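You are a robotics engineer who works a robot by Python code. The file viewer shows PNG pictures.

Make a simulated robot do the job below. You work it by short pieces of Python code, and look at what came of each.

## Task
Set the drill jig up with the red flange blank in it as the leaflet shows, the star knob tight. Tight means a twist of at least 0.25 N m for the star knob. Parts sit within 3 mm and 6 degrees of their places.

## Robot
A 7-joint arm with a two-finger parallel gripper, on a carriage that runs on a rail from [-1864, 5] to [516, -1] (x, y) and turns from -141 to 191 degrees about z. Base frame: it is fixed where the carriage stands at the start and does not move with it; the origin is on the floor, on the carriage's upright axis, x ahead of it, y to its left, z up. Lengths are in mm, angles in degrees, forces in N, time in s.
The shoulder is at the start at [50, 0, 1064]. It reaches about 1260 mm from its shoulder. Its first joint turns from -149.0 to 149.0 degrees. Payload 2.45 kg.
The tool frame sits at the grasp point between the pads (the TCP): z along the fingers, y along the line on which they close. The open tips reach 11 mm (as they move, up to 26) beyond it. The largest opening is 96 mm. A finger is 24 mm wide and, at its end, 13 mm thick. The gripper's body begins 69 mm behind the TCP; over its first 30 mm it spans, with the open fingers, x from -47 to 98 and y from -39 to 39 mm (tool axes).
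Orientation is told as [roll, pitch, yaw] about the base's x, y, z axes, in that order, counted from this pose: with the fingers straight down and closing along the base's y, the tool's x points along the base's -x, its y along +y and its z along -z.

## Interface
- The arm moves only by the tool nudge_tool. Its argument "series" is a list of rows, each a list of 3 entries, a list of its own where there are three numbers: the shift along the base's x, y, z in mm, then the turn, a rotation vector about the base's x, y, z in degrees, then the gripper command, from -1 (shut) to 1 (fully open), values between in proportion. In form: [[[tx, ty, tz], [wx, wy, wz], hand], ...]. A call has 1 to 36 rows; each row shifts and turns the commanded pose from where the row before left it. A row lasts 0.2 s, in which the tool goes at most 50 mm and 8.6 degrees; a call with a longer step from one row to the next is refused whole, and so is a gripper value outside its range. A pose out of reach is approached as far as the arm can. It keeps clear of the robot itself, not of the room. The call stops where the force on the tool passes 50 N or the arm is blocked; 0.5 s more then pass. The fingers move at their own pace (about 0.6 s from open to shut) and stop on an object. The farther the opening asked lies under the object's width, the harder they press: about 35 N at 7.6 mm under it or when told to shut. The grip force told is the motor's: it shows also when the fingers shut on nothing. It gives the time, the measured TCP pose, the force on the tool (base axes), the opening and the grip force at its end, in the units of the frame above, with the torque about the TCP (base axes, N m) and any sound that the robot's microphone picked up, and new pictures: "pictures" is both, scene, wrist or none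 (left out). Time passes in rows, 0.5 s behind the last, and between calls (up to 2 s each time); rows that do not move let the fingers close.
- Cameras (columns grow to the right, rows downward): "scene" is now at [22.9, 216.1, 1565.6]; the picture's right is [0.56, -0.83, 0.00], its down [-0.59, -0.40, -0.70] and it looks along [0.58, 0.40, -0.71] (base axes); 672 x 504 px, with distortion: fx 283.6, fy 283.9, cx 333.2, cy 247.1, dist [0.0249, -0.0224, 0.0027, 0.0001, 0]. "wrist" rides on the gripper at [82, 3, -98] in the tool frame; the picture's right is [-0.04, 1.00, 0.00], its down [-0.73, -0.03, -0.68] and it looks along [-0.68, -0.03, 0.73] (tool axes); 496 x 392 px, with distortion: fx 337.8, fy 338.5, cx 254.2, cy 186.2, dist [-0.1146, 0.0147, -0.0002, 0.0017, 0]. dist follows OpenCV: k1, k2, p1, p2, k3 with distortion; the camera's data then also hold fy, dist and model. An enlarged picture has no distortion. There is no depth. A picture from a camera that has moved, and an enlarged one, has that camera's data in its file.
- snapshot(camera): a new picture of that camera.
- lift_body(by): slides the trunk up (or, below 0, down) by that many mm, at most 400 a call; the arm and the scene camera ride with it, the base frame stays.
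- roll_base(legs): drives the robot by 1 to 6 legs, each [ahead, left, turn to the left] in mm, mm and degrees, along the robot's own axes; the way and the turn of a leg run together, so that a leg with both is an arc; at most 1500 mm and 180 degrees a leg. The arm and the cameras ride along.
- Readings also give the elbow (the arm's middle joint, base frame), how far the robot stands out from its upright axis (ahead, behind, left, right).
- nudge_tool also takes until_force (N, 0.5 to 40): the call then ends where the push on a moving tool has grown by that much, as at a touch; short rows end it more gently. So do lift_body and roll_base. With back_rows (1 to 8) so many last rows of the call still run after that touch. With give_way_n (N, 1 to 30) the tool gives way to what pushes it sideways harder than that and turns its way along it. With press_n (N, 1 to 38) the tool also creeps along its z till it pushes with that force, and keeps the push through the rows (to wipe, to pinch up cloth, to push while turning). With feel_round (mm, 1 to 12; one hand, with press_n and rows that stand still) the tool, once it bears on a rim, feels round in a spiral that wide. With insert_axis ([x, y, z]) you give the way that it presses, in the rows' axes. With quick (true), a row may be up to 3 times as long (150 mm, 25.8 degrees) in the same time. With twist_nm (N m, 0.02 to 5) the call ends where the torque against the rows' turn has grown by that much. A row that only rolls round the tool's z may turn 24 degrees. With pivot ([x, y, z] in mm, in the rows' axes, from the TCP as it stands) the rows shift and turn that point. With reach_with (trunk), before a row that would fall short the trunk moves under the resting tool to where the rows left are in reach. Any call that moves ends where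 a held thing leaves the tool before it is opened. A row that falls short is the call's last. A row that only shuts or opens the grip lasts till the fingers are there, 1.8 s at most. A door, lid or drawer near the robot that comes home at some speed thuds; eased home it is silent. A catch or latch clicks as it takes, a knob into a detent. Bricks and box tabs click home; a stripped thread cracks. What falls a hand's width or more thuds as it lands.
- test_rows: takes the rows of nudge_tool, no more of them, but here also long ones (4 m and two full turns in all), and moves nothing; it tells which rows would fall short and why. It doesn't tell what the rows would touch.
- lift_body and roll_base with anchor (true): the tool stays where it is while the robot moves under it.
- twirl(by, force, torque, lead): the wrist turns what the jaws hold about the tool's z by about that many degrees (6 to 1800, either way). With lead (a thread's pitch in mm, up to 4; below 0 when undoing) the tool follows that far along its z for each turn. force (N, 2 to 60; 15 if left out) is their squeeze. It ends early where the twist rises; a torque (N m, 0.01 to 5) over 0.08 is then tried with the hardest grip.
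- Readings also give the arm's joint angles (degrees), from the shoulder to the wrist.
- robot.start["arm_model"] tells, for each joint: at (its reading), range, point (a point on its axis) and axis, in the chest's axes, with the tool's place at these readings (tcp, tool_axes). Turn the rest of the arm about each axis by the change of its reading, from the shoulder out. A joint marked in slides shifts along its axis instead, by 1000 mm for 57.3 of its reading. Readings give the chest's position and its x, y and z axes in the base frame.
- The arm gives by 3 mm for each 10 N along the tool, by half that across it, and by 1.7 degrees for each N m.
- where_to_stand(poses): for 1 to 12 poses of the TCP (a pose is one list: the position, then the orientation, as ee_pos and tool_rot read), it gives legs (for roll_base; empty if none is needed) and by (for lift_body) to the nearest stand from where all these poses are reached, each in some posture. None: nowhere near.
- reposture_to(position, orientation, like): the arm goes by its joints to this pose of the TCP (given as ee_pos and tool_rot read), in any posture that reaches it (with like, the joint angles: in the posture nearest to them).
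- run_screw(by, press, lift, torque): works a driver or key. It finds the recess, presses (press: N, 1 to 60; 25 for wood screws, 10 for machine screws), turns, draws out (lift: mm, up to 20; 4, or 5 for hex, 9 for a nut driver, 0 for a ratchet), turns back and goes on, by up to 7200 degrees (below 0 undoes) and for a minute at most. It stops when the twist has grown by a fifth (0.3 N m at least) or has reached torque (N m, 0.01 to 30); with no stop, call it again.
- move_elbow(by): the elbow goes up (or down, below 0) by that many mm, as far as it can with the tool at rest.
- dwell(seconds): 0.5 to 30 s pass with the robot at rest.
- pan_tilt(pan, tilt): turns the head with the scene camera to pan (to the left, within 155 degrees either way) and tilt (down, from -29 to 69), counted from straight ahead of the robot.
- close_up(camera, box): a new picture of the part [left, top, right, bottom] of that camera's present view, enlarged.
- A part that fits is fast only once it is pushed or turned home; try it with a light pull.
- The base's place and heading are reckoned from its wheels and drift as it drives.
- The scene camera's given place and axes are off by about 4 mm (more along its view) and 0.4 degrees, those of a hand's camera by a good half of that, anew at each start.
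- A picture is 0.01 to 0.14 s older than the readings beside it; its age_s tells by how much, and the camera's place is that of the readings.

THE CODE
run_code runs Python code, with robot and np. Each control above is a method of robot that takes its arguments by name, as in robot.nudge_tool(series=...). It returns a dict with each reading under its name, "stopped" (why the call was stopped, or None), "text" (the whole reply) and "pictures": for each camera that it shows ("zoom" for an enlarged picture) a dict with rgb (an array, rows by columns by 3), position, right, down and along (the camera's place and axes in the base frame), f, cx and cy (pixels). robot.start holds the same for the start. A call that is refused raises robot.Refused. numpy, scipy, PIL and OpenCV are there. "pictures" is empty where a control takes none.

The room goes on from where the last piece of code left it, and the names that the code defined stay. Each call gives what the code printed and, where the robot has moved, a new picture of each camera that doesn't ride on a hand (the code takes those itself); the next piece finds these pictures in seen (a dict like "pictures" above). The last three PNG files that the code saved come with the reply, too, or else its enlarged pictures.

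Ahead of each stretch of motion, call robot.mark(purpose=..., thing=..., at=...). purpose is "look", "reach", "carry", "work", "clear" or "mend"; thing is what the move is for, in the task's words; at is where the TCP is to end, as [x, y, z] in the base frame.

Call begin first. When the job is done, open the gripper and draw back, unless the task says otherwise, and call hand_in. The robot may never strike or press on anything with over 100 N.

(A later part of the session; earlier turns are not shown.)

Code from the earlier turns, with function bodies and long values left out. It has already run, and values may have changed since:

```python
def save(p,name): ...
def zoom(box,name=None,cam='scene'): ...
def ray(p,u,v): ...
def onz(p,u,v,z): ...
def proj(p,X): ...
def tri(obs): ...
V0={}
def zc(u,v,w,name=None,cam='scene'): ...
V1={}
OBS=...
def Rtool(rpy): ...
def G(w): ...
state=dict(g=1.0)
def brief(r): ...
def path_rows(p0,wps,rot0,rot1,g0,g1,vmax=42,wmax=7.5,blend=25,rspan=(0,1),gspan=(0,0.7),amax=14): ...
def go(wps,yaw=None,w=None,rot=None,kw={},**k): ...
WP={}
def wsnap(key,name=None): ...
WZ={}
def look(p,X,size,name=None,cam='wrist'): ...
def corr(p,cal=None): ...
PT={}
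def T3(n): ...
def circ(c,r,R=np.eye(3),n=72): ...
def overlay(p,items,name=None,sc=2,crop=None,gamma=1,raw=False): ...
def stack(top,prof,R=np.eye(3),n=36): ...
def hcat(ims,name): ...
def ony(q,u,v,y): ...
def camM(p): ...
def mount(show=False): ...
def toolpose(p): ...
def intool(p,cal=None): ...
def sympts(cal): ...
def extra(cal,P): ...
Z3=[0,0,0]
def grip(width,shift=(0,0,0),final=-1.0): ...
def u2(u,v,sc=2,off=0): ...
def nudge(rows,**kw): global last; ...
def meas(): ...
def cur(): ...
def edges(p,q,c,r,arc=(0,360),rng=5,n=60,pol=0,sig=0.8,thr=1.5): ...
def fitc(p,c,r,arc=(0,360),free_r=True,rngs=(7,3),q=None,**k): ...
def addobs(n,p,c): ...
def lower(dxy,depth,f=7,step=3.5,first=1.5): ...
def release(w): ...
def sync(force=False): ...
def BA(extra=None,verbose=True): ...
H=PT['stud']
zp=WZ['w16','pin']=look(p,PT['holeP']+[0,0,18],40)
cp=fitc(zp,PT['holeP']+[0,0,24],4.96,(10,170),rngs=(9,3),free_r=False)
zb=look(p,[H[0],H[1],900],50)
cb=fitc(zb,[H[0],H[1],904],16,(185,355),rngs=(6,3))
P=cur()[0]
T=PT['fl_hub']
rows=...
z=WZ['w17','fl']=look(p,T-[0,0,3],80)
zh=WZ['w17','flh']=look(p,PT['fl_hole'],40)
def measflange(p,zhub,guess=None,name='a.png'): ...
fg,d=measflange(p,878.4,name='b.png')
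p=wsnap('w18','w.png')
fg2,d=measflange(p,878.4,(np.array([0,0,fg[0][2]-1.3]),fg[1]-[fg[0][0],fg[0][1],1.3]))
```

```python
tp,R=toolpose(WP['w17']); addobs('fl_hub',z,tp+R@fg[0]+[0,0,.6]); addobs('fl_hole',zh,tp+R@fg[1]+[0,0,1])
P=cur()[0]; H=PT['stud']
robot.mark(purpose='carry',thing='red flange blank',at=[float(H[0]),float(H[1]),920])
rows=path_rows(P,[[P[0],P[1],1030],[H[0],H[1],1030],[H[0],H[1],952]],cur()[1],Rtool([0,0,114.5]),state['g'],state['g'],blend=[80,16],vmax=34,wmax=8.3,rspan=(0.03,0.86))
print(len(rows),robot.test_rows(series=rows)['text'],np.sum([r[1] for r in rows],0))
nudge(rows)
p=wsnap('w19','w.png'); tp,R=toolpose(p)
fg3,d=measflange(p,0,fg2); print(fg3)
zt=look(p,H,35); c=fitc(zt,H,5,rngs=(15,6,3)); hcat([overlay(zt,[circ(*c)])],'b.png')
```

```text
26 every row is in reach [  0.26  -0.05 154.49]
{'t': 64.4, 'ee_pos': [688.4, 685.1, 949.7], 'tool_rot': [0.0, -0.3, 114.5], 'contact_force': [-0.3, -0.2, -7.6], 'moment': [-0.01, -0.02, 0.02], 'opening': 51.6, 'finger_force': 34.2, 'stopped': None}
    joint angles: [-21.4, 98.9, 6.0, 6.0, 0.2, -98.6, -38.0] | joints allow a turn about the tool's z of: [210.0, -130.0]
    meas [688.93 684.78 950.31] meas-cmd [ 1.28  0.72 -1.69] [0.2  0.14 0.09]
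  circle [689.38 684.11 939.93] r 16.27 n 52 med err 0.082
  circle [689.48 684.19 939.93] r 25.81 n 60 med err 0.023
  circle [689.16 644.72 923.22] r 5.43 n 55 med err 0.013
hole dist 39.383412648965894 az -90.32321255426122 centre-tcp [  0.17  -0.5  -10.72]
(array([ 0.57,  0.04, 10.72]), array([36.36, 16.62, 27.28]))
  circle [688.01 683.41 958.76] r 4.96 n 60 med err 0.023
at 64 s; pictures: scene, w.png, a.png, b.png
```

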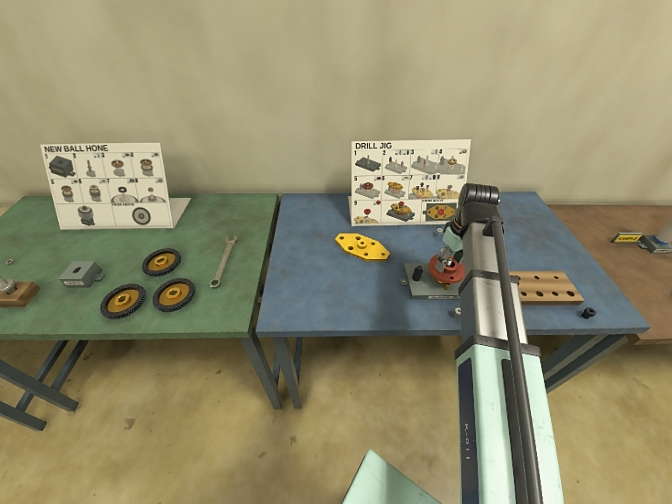

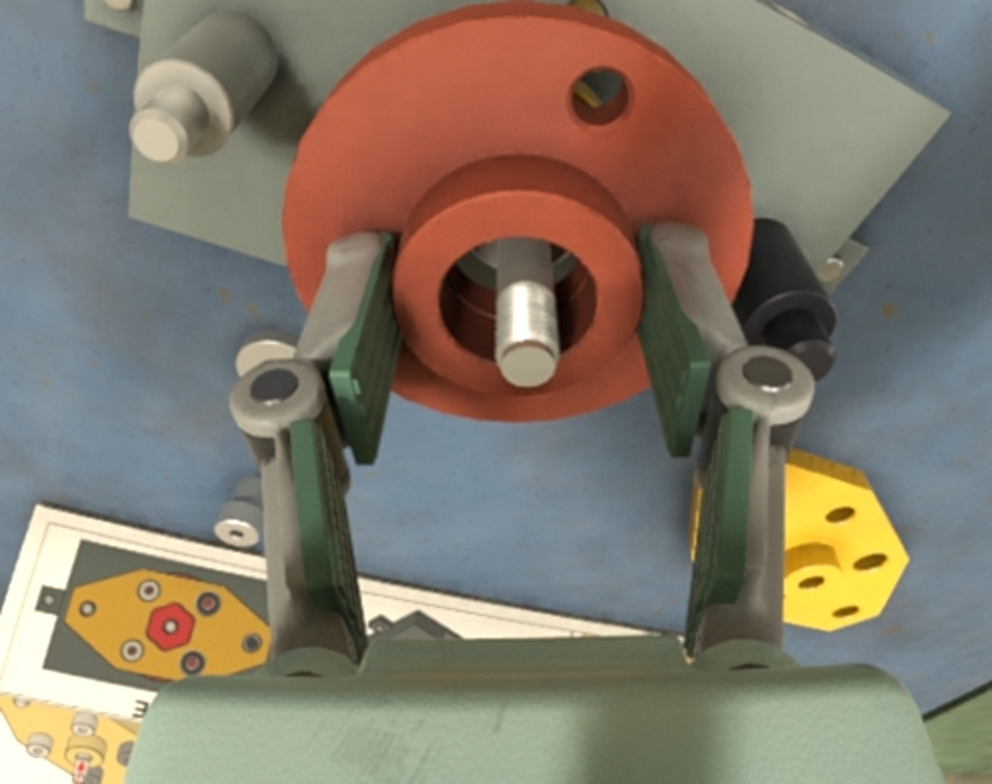

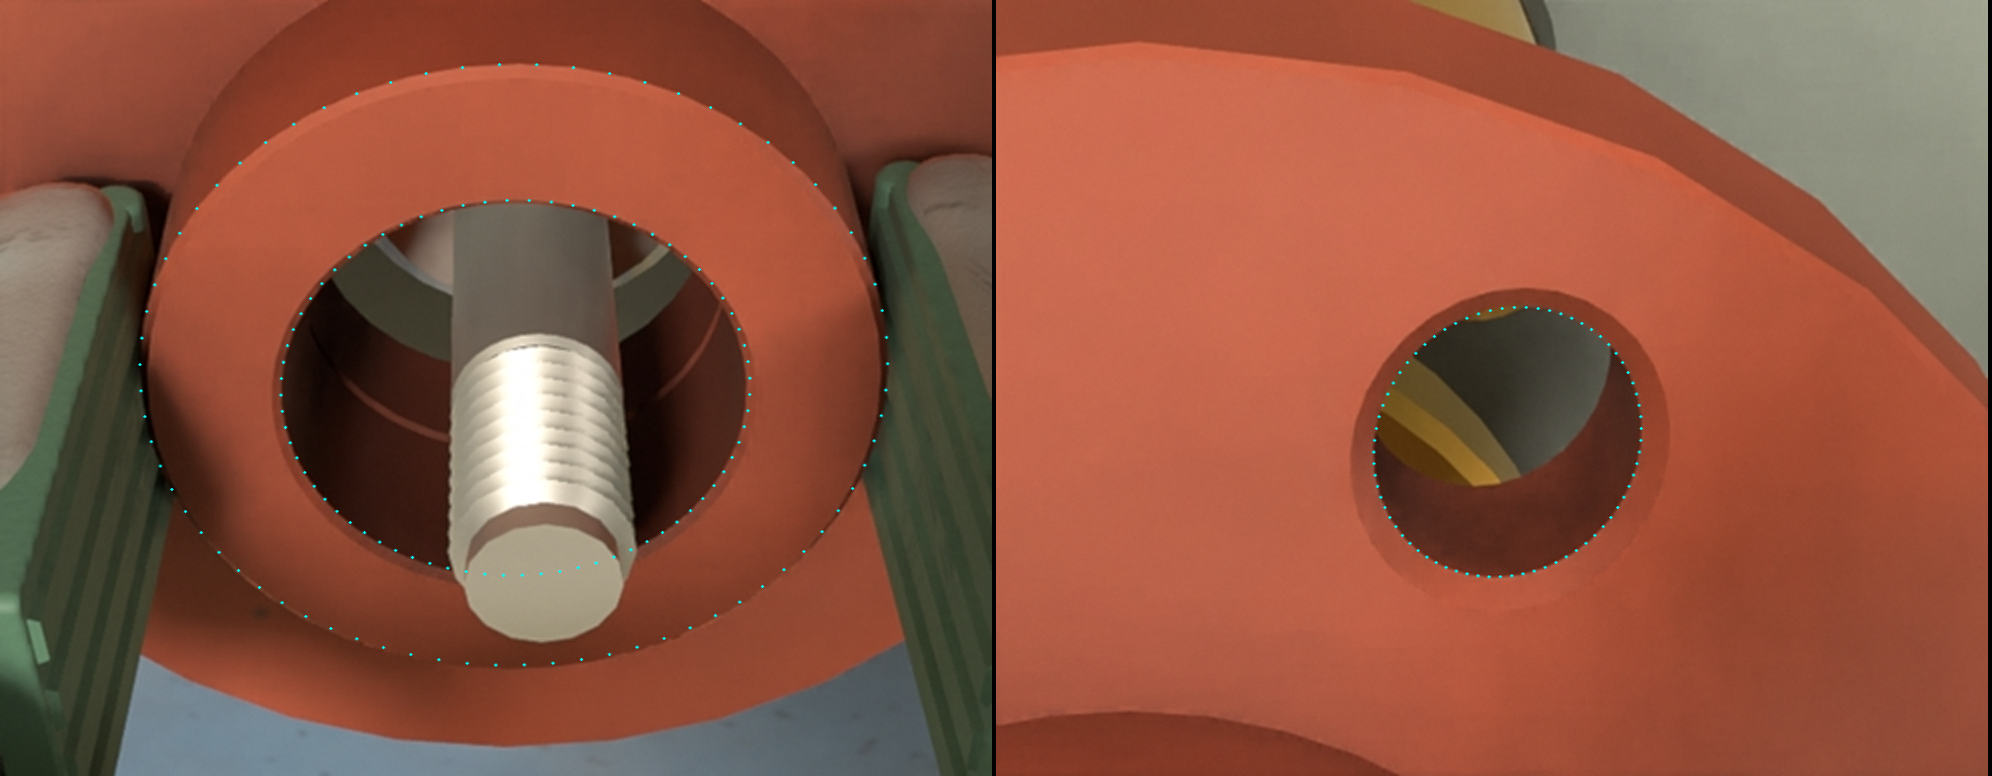

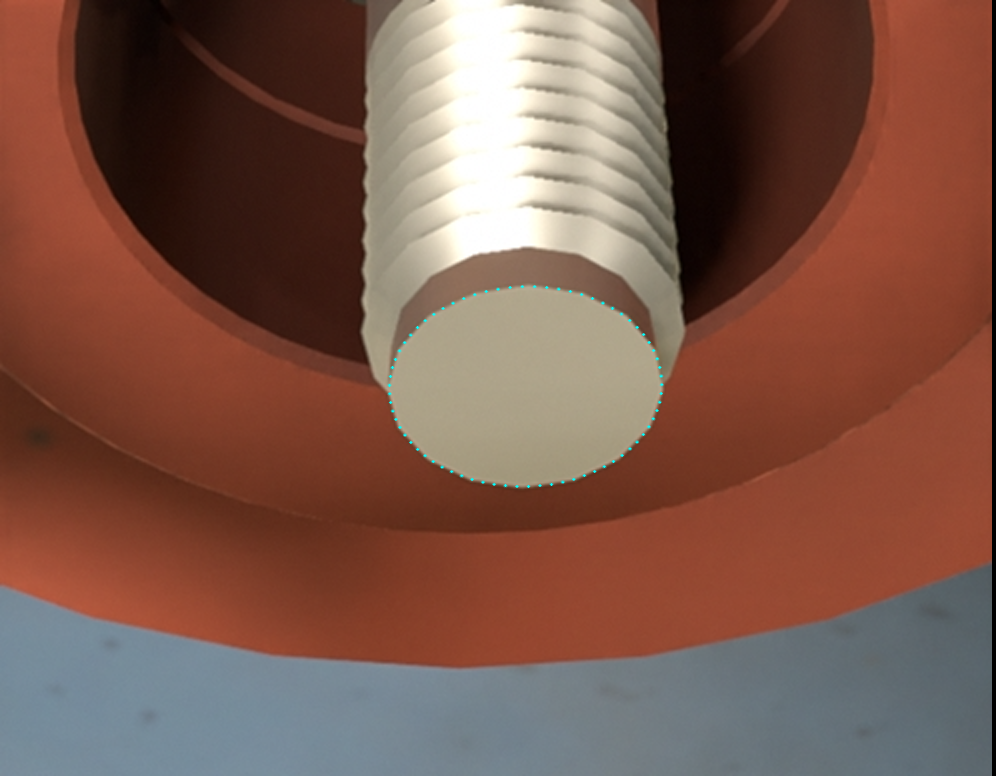

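```python
addobs('stud',zt,c[0])
WZ['w19','plate']=look(p,PT['pl_hub']+[-20,0,-10],170); WZ['w19','cFL']=look(p,PT['cFL'],50); WZ['w19','cBR']=look(p,PT['cBR'],50)
lower((-1.35,-0.8),30,f=13,step=4.0,first=1.5)
p=wsnap('w20','w.png')
z=look(p,PT['holeP']+[0,0,20],50); hcat([overlay(z,[]),overlay(WZ['w19','plate'],[circ(PT['pl_hub'],7),circ(PT['pl_L'],9.3)])],'a.png')
hcat([overlay(WZ['w19','cFL'],[PT['cFL']],sc=1),overlay(WZ['w19','cBR'],[PT['cBR']],sc=1)],'b.png')
```

```text
{'t': 67.2, 'ee_pos': [686.3, 684.8, 920.3], 'tool_rot': [-0.2, 0.0, 114.6], 'contact_force': [0.2, 2.2, 1.5], 'moment': [0.08, -0.18, 0.0], 'opening': 51.6, 'finger_force': 34.3, 'stopped': None}
    joint angles: [-21.6, 96.3, 5.9, 5.9, -0.2, -96.2, -37.8] | joints allow a turn about the tool's z of: [210.0, -130.0]
    meas [686.45 683.85 920.75] meas-cmd [-0.43  0.27  3.5 ] [ 0.03 -0.28  0.01]
at 67 s; pictures: scene, w.png, a.png, b.png
```

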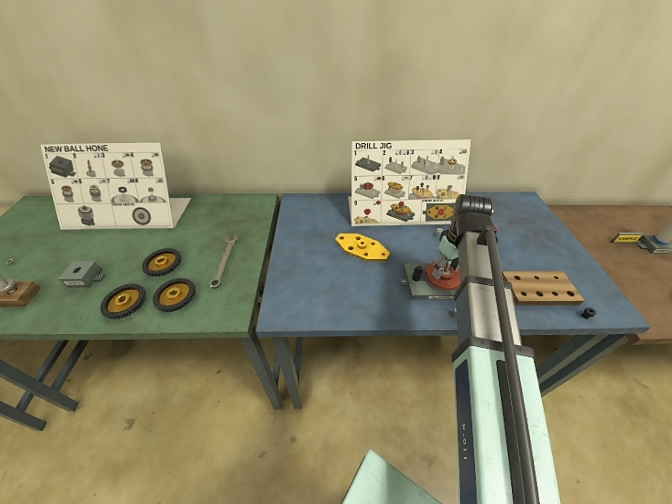

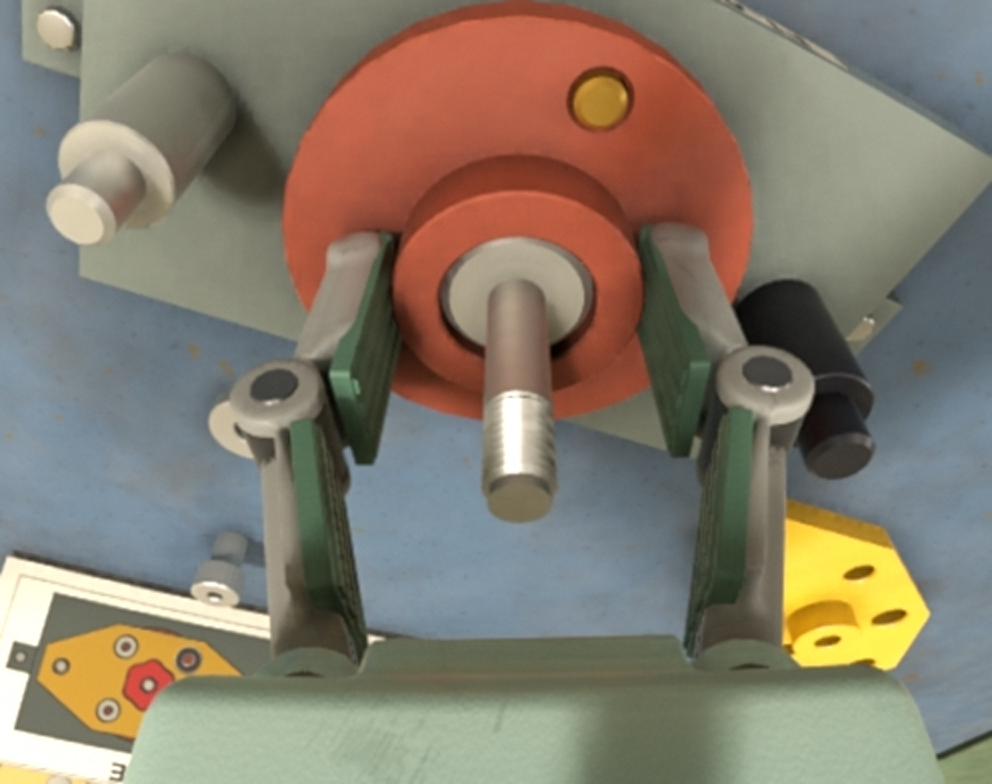

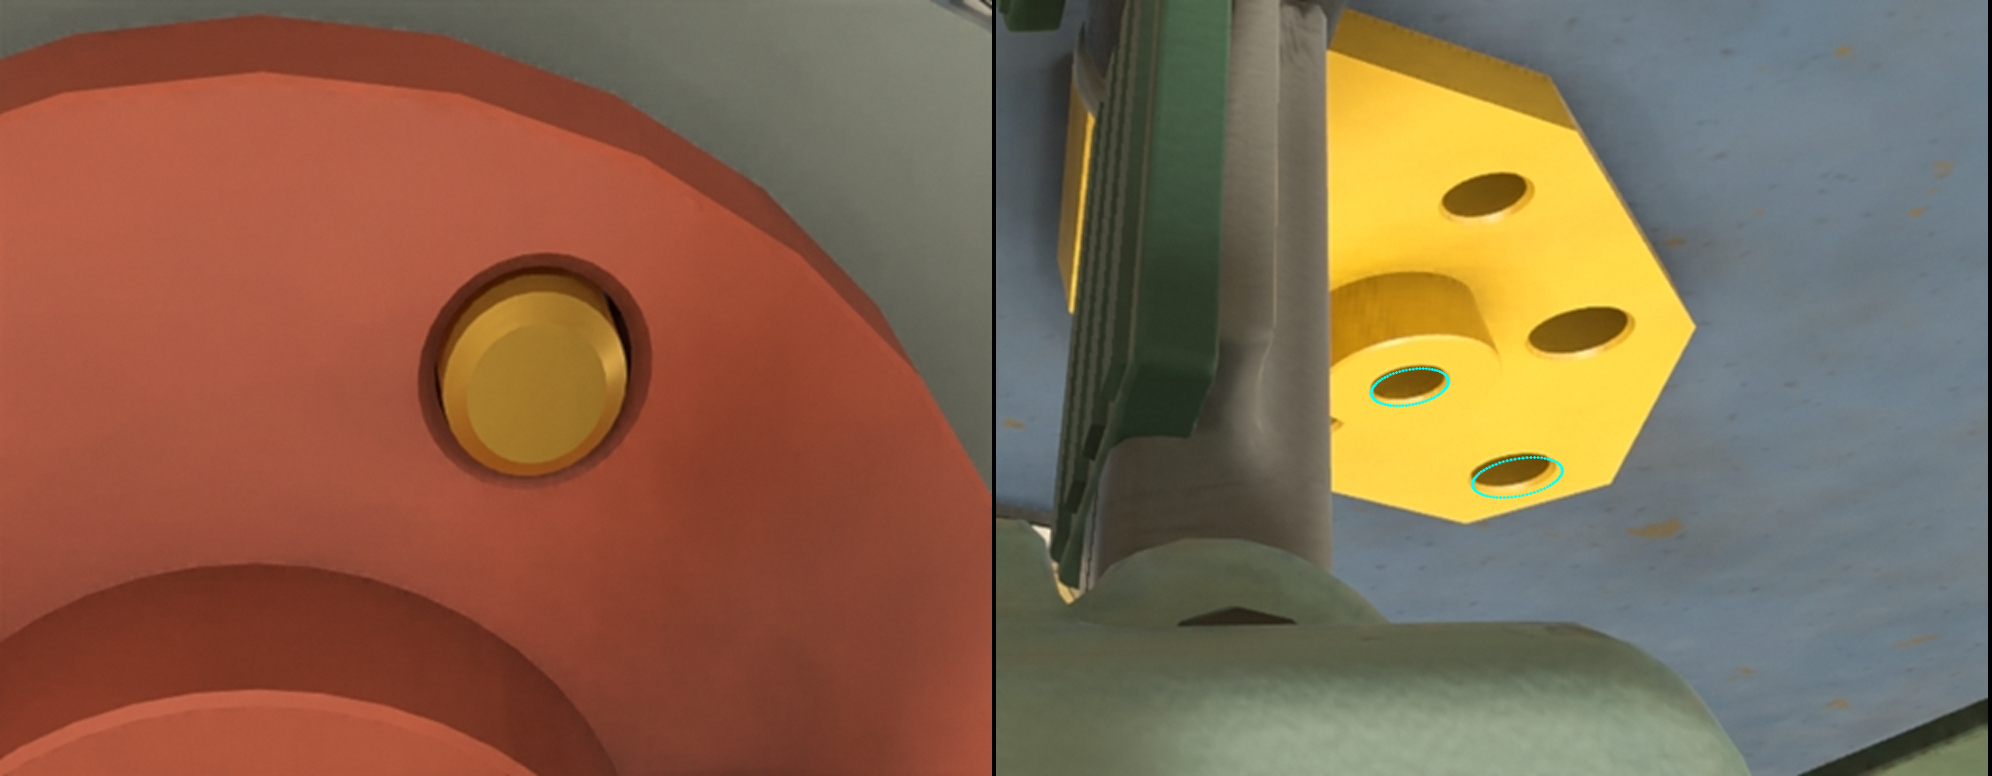

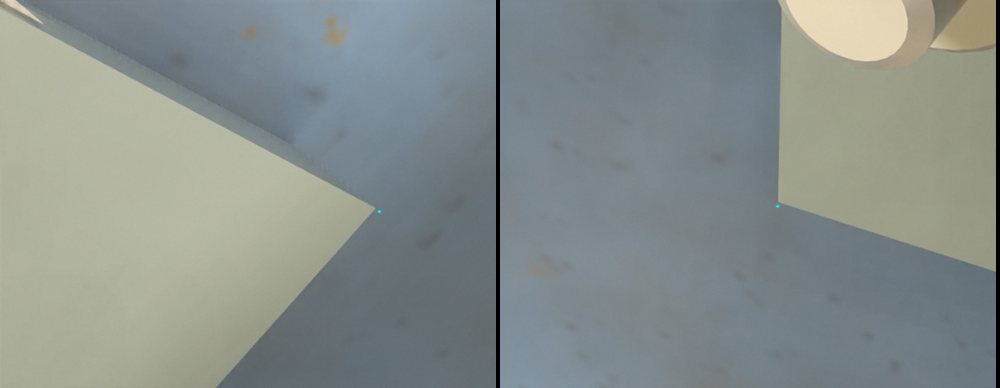

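```python
OBS['cFL'].append((WZ['w19','cFL'],375,209)); OBS['cBR'].append((WZ['w19','cBR'],278,201.5))
OBS['pl_hub'].append((WZ['w19','plate'],*u2(1410,384,off=996))); OBS['pl_L'].append((WZ['w19','plate'],*u2(1514,473,off=996)))
MT=mount(); BA(extra,False); print({k:PT[k] for k in('holeL','holeR','holeP','stud','pl_hub','pl_L','pl_R','fl_hub')}); print(MT[0],intool(p)['position'])
P=cur()[0]; T=PT['pl_hub']
robot.mark(purpose='clear',thing='red flange blank',at=[float(P[0]),float(P[1]),1000])
release(62)
robot.mark(purpose='reach',thing='yellow drill plate',at=[float(T[0]),float(T[1]),889.5])
go([[P[0],P[1],1015],[T[0],T[1],985],[T[0],T[1],891]],yaw=60,w=54,blend=[25,50],vmax=42,rspan=(0.2,0.85),gspan=(0.3,0.6))
p=wsnap('w21','w.png'); tp=toolpose(p)[0]
z=WZ['w21','hub']=look(p,T-[0,0,3],70)
a=fitc(z,T-[0,0,.5],6.5,rngs=(14,5,2),pol=1); b=fitc(z,a[0],17,(160,320),rngs=(5,2))
print('offset',a[0]-tp,b[0]-tp)
hcat([overlay(z,[circ(*a),circ(*b),circ(b[0]-[0,0,13],b[1])])],'a.png')
```

```text
cost 55.812228054180245 dof 125
s [ 2.38  0.12  3.41 -0.29  0.15  0.14] w [-2.22 -0.7  -3.18 -0.14  0.3  -0.13] +- [0.22 1.28 1.47 0.07 0.08 0.05] odo [ 0.44  1.66 -0.  ]
{'holeL': array([608.22, 684.13, 872.33]), 'holeR': array([767.84, 683.52, 872.25]), 'holeP': array([688.09, 643.95, 872.25]), 'stud': array([688.02, 683.91, 958.91]), 'pl_hub': array([455.03, 837.5 , 876.07]), 'pl_L': array([386.42, 877.81, 862.41]), 'pl_R': array([523.59, 796.43, 862.32]), 'fl_hub': array([337.25, 620.41, 878.36])}
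[ 81.94   2.83 -97.72] [ 84.7    0.72 -99.58]
{'t': 68.7, 'ee_pos': [686.4, 684.9, 920.4], 'tool_rot': [-0.2, 0.0, 114.6], 'contact_force': [0.1, 0.2, -0.4], 'moment': [-0.01, -0.01, -0.05], 'opening': 62.5, 'finger_force': 0.0, 'stopped': None}
    mean force: [-0.16, -0.46, -1.79] | joint angles: [-21.6, 96.3, 5.9, 5.9, -0.2, -96.2, -37.8] | joints allow a turn about the tool's z of: [210.0, -130.0]
    meas [686.7  684.27 920.86] meas-cmd [0.01 0.57 0.11] [ 0.06 -0.21  0.01]
{'t': 72.1, 'ee_pos': [455.9, 837.1, 887.4], 'tool_rot': [0.0, -0.1, 60.2], 'contact_force': [0.3, -0.5, -0.4], 'moment': [-0.01, -0.03, 0.01], 'opening': 53.9, 'finger_force': 0.1, 'stopped': None}
    joint angles: [-40.5, 92.8, 9.8, 9.8, 0.0, -92.9, 35.5] | joints allow a turn about the tool's z of: [130.0, -200.0]
    meas [456.12 837.29 887.31] meas-cmd [ 1.1  -0.2  -3.69] [-0.06  0.04  0.33]
  circle [455.4  837.42 875.57] r 6.68 n 60 med err 0.001
  circle [455.35 837.33 875.57] r 16.84 n 60 med err 0.020
offset [ -0.84   0.03 -11.7 ] [ -0.89  -0.06 -11.7 ]
at 72 s; pictures: scene, w.png, a.png
```

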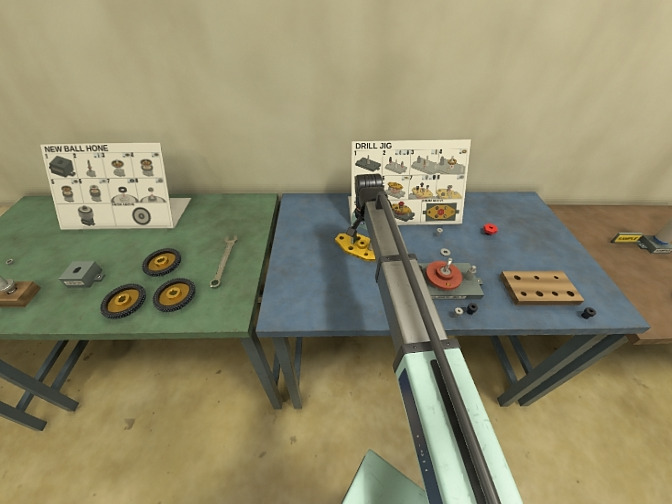

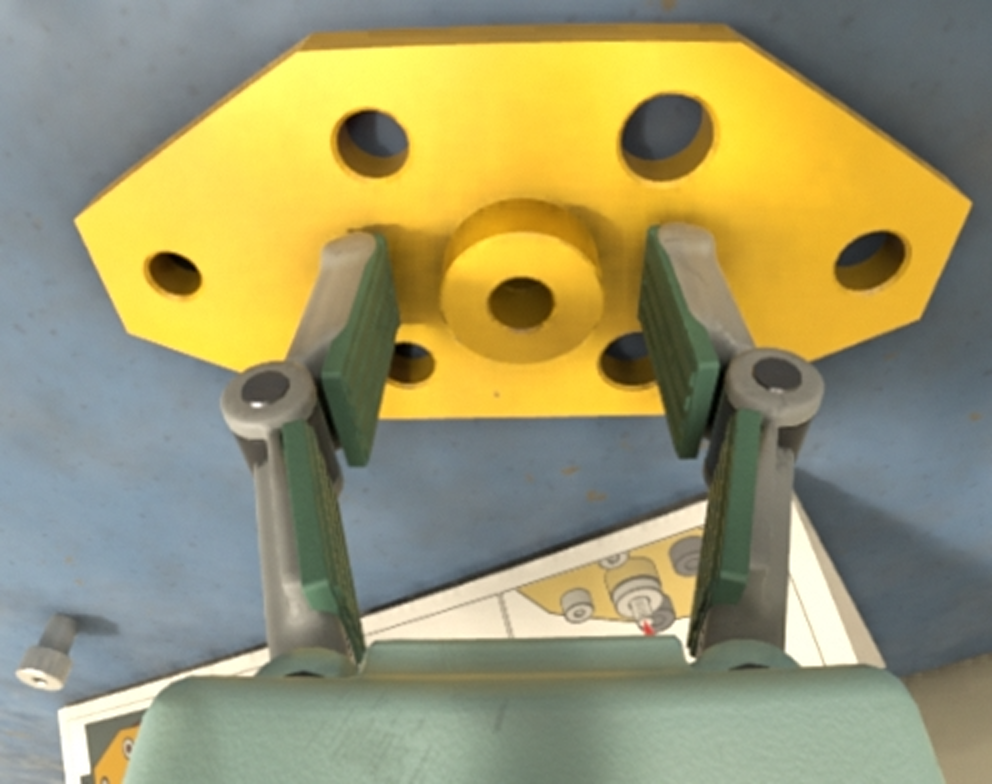

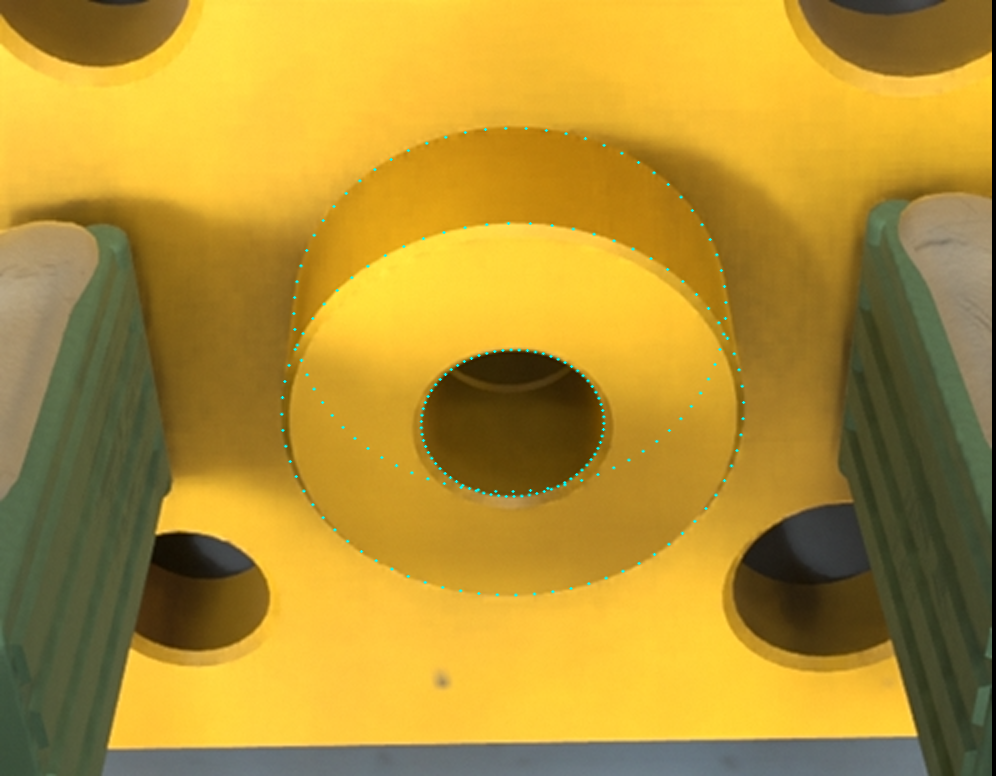

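```python
addobs('pl_hub',z,a[0]+[0,0,.5])
grip(34,(-0.85,0.0,1.8))
p=wsnap('w22','w.png'); tp,R=toolpose(p)
PLH={'L':([0,80],8.3),'R':([0,-80],6.3),'NL':([29,29],9.25),'NR':([29,-29],7.25)}
def measplate(p,dz,keys=('L','R','NL','NR'),guess=None,name='a.png',rngs=(20,8,2)):
    tp,R=toolpose(p); out={}; ims=[]
    for k in keys:
        xy,r=PLH[k]; c0=tp+R@(guess[k] if guess else np.r_[xy,0]); c0[2]=tp[2]-dz
        zz=look(p,c0,44); c=fitc(zz,c0,r,rngs=rngs,pol=1); out[k]=c[0]; ims.append(overlay(zz,[circ(*c,n=36)],sc=1))
    hcat(ims,name); d=out['R']-out['L']; print('span',np.linalg.norm(d),'az',np.degrees(np.arctan2(d[1],d[0])),'mid-tcp',(out['L']+out['R'])/2-tp)
    return out,{k:R.T@(v-tp) for k,v in out.items()}
o,pg=measplate(p,tp[2]-861.3); print(pg)
```

```text
{'t': 73.6, 'ee_pos': [454.6, 835.5, 889.8], 'tool_rot': [0.0, -0.1, 60.2], 'contact_force': [1.0, 0.0, 1.2], 'moment': [0.03, -0.01, 0.0], 'opening': 34.1, 'finger_force': 34.6, 'stopped': None}
    mean force: [-0.27, 0.37, 0.1] | joint angles: [-40.6, 93.0, 9.8, 9.8, 0.0, -93.0, 35.6] | joints allow a turn about the tool's z of: [130.0, -200.0]
    meas [453.89 836.54 889.22] meas-cmd [-0.78 -0.87  0.1 ] [-0.01  0.04  0.16]
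  circle [385.6 878.1 861.3] r 8.16 n 60 med err 0.004
  circle [522.22 797.25 861.3 ] r 6.18 n 60 med err 0.004
  circle [414.47 827.59 861.3 ] r 9.15 n 60 med err 0.001
  circle [463.98 798.27 861.3 ] r 7.17 n 60 med err 0.001
span 158.74468939586077 az -30.6169767792237 mid-tcp [  0.4    0.58 -27.6 ]
{'L': array([-1.95, 79.29, 27.64]), 'R': array([  0.49, -79.43,  27.56]), 'NL': array([27.6 , 29.17, 27.64]), 'NR': array([ 28.5 , -28.36,  27.61])}
at 74 s; pictures: scene, w.png, a.png
```

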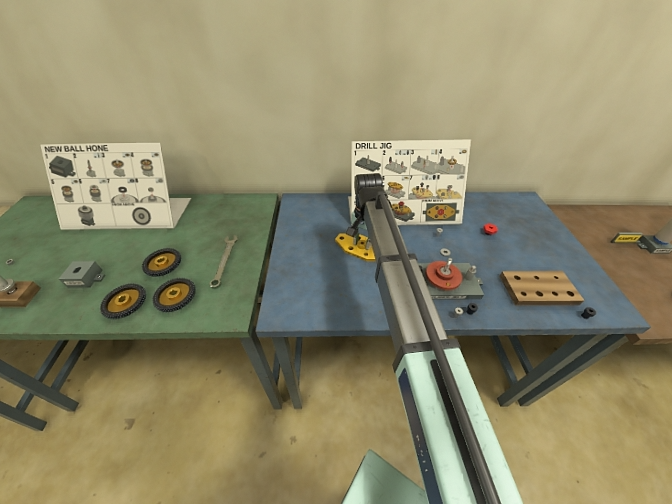

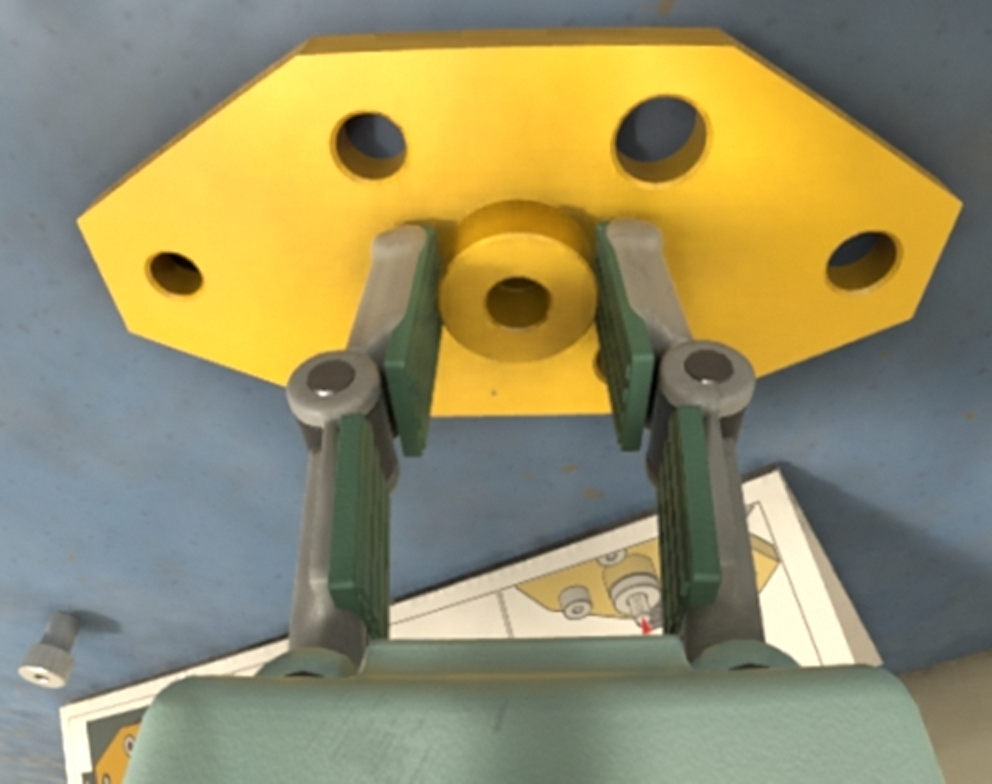

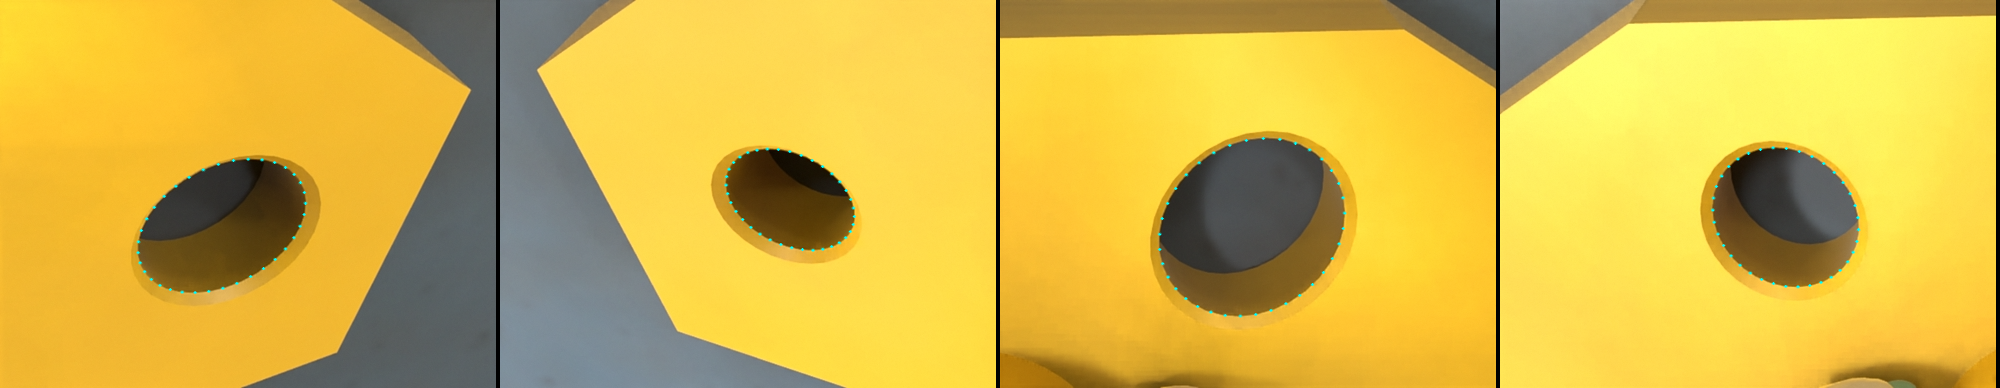

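```python
OBS['boltR']=[(WZ['w2','bpost'],198,92.5),(WZ['w3','holeR'],*u2(1215,64,off=996)),(WZ['w11','sp'],*u2(1298,61,off=996))]
OBS['boltL']=[(WZ['w11','bp'],*u2(708,49)),(V0['base'],142,379),(V1['base'],55,232)]
for n in('boltR','boltL'): PT[n]=T3(n)[0]; print(n,T3(n))
P=cur()[0]; H=PT['stud']; off=np.array([0,1.0,0])
robot.mark(purpose='carry',thing='yellow drill plate',at=[float(H[0]),float(H[1]-1),950])
go([[P[0],P[1],1035],[H[0],H[1]-1,1035],[H[0],H[1]-1,1008]],yaw=90.55,blend=[90,22],vmax=32,rspan=(0.15,0.85))
p=wsnap('w23','w.png'); tp,R=toolpose(p)
o,pg2=measplate(p,28.6,guess=pg); print(pg2)
zl_=look(p,PT['boltL'],50); zr_=look(p,PT['boltR'],50)
hcat([overlay(zl_,[circ(PT['boltL'],4.5)]),overlay(zr_,[circ(PT['boltR'],4.5)])],'b.png')
```

```text
boltR (array([804.77, 683.6 , 861.75]), [0.24678008411041452, 0.21723385813738683, 0.0418233389139204])
boltL (array([571.12, 684.36, 861.42]), [0.45100761441563375, 0.23038846863773096, 0.4303399551959725])
{'t': 77.4, 'ee_pos': [689.5, 683.2, 1007.9], 'tool_rot': [0.2, -0.2, 90.5], 'contact_force': [0.5, 0.2, -4.8], 'moment': [-0.03, 0.02, -0.02], 'opening': 34.1, 'finger_force': 34.5, 'stopped': None}
    joint angles: [-21.3, 103.7, 6.3, 6.3, 0.3, -103.6, -13.8] | joints allow a turn about the tool's z of: [180.0, -150.0]
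    meas [ 689.07  683.41 1007.59] meas-cmd [ 1.05  0.51 -0.41] [ 0.04  0.4  -0.13]
  circle [608.4  685.96 978.82] r 8.28 n 60 med err 0.003
  circle [768.36 683.95 978.82] r 6.20 n 60 med err 0.002
  circle [659.41 656.26 978.82] r 9.25 n 60 med err 0.004
  circle [718.02 655.59 978.82] r 7.74 n 50 med err 0.068
span 159.97777605197774 az -0.7188486897447923 mid-tcp [ -0.47   1.43 -28.6 ]
{'L': array([-2.99, 80.22, 29.17]), 'R': array([  0.18, -79.72,  28.04]), 'NL': array([27.07, 29.43, 28.79]), 'NR': array([ 28.17, -29.17,  28.38])}
at 77 s; pictures: scene, w.png, a.png, b.png
```

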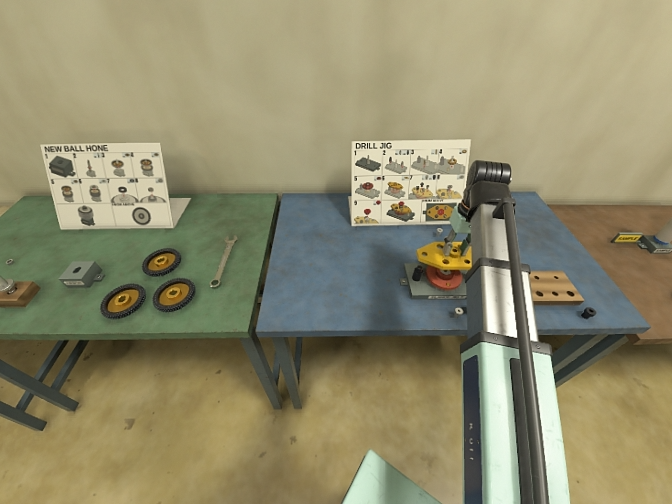

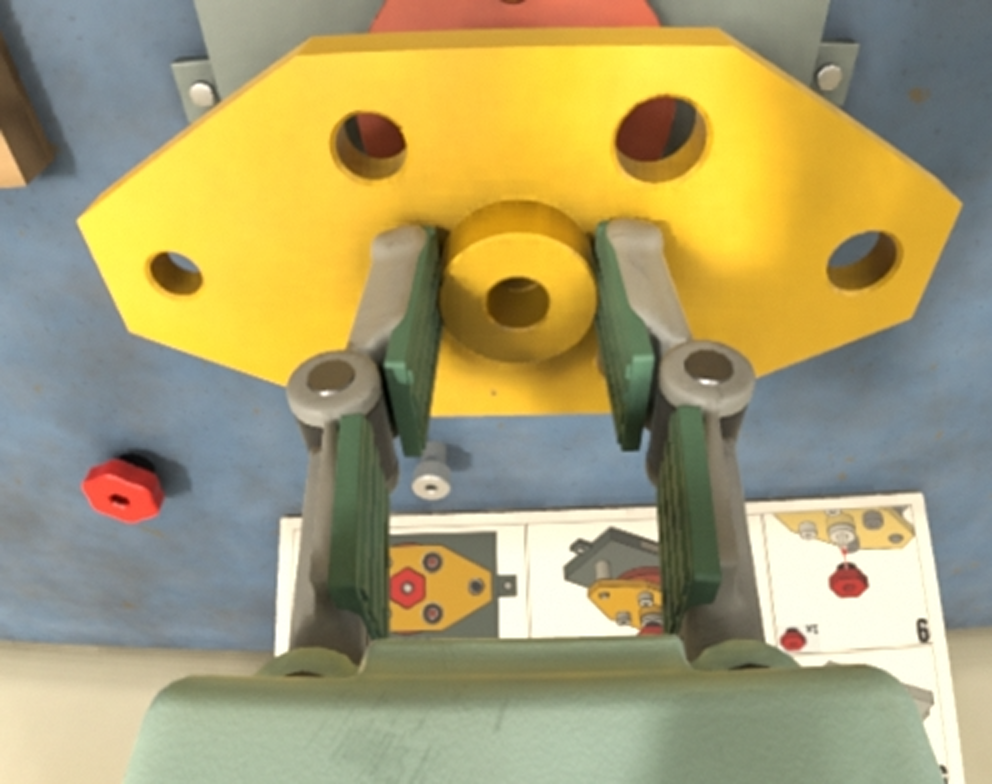

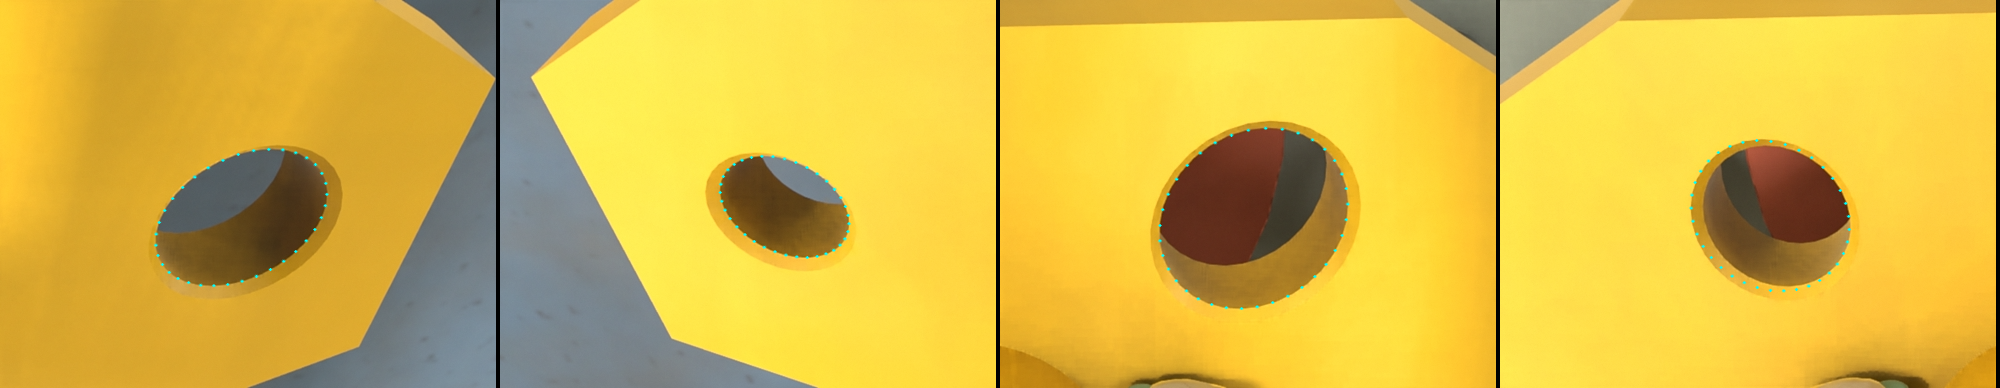

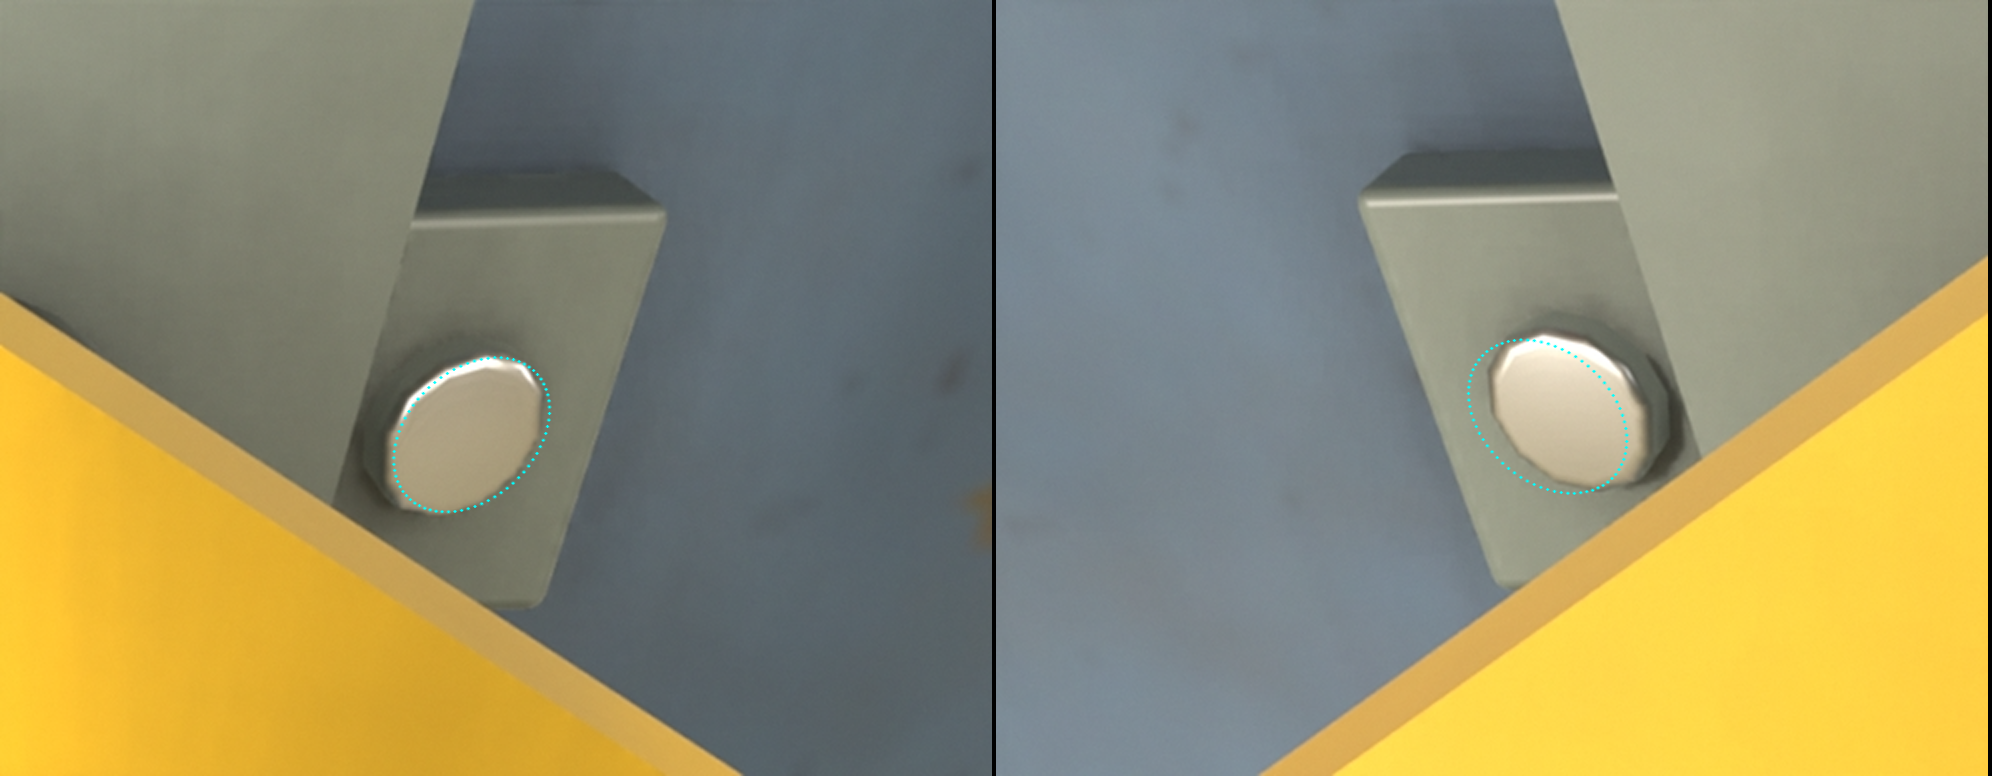

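```python
bl=onz(corr(zl_),*u2(466,436),861.6); br=onz(corr(zr_),*u2(1569,414,off=996),861.6)
cam=corr(p)['position']; s=np.linalg.norm(PT['boltR']-PT['boltL'])/np.linalg.norm(br-bl); bl,br=cam+(bl-cam)*s,cam+(br-cam)*s
mid=(bl+br)/2; az=np.degrees(np.arctan2(*(br-bl)[1::-1])); print(s,bl,br,mid,az)
PLt=dict(L=np.array([-2.63,79.9,28.64]),R=np.array([-0.17,-80.06,28.56]))
Lw,Rw=tp+R@(PLt['L']+[0,0,11]),tp+R@(PLt['R']+[0,0,11]); azp=np.degrees(np.arctan2(*(Rw-Lw)[1::-1])); print(Lw,Rw,azp)
d=mid-(Lw+Rw)/2; print('shift',d,'by readings',H-(Lw+Rw)/2,'turn',az-azp)
S=robot.snapshot(camera='scene')['pictures']['scene']; S['key']='s1'
zz=look(S,[688,684,945],260,cam='scene'); hcat([overlay(zz,[circ(H,5),circ(Lw+[0,0,12],8.3)])],'a.png')
```

```text
1.007099270871431 [570.65 684.94 859.86] [804.3  684.12 859.86] [687.48 684.53 859.86] -0.20138488288740772
[608.65 685.6  968.34] [768.62 684.31 967.3 ] -0.4642503008928744
shift [  -1.16   -0.43 -107.96] by readings [-0.61 -1.05 -8.91] turn 0.2628654180054667
at 77 s; pictures: a.png
```

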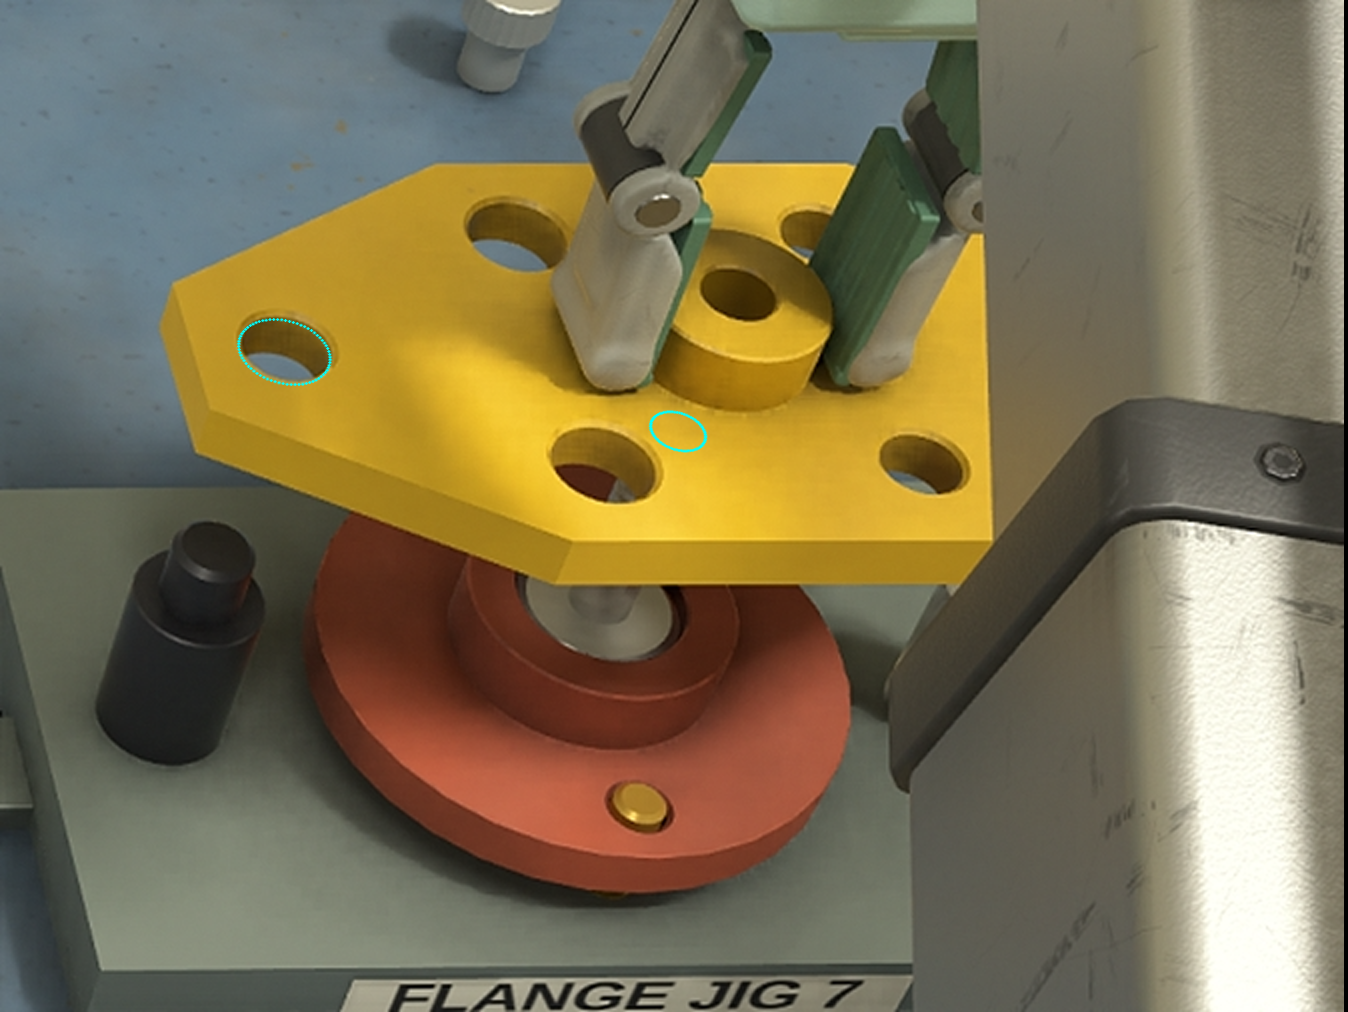

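```python
g=state['g']
nudge([[[-1.2,-0.7,-3],[0,-0.3,0.25],g]]+[[[0,0,-3.5],Z3,g]]*4+[[[0,0,-4.6],Z3,g]]*5,until_force=8)
p=wsnap('w24','w.png'); tp,R=toolpose(p)
zt=look(p,H-[0,0,3],40); c=fitc(zt,H,5,rngs=(15,6,3)); hb=fitc(zt,tp+R@np.array([-1.4,-.08,14.3]),6.75,[(170,370)],rngs=(5,2),pol=1)
zl_=look(p,PT['boltL'],50); zr_=look(p,PT['boltR'],50)
hcat([overlay(zt,[circ(*c),circ(*hb)])],'a.png'); print(c[0]-hb[0])
hcat([overlay(zl_,[circ(PT['boltL'],4.5)]),overlay(zr_,[circ(PT['boltR'],4.5)])],'b.png')
Lw,Rw=tp+R@(PLt['L']+[0,0,11]),tp+R@(PLt['R']+[0,0,11]); print(Lw,Rw,np.degrees(np.arctan2(*(Rw-Lw)[1::-1])))
```

```text
{'t': 79.9, 'ee_pos': [688.5, 682.6, 968.3], 'tool_rot': [-0.2, -0.1, 90.4], 'contact_force': [1.0, -0.3, -4.4], 'moment': [-0.01, 0.02, 0.03], 'opening': 34.1, 'finger_force': 33.7, 'stopped': None}
    joint angles: [-21.6, 100.4, 6.0, 6.0, -0.2, -100.2, -13.7] | joints allow a turn about the tool's z of: [180.0, -150.0]
    meas [687.71 681.34 968.18] meas-cmd [ 0.41 -1.1   0.37] [-0.13 -0.03 -0.41]
  circle [687.84 682.42 958.91] r 4.97 n 60 med err 0.024
  circle [687.34 681.76 953.82] r 6.66 n 58 med err 0.058
[0.51 0.66 5.1 ]
[607.51 682.71 928.18] [767.49 681.24 928.85] -0.5264865243585934
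at 80 s; pictures: scene, w.png, a.png, b.png
```

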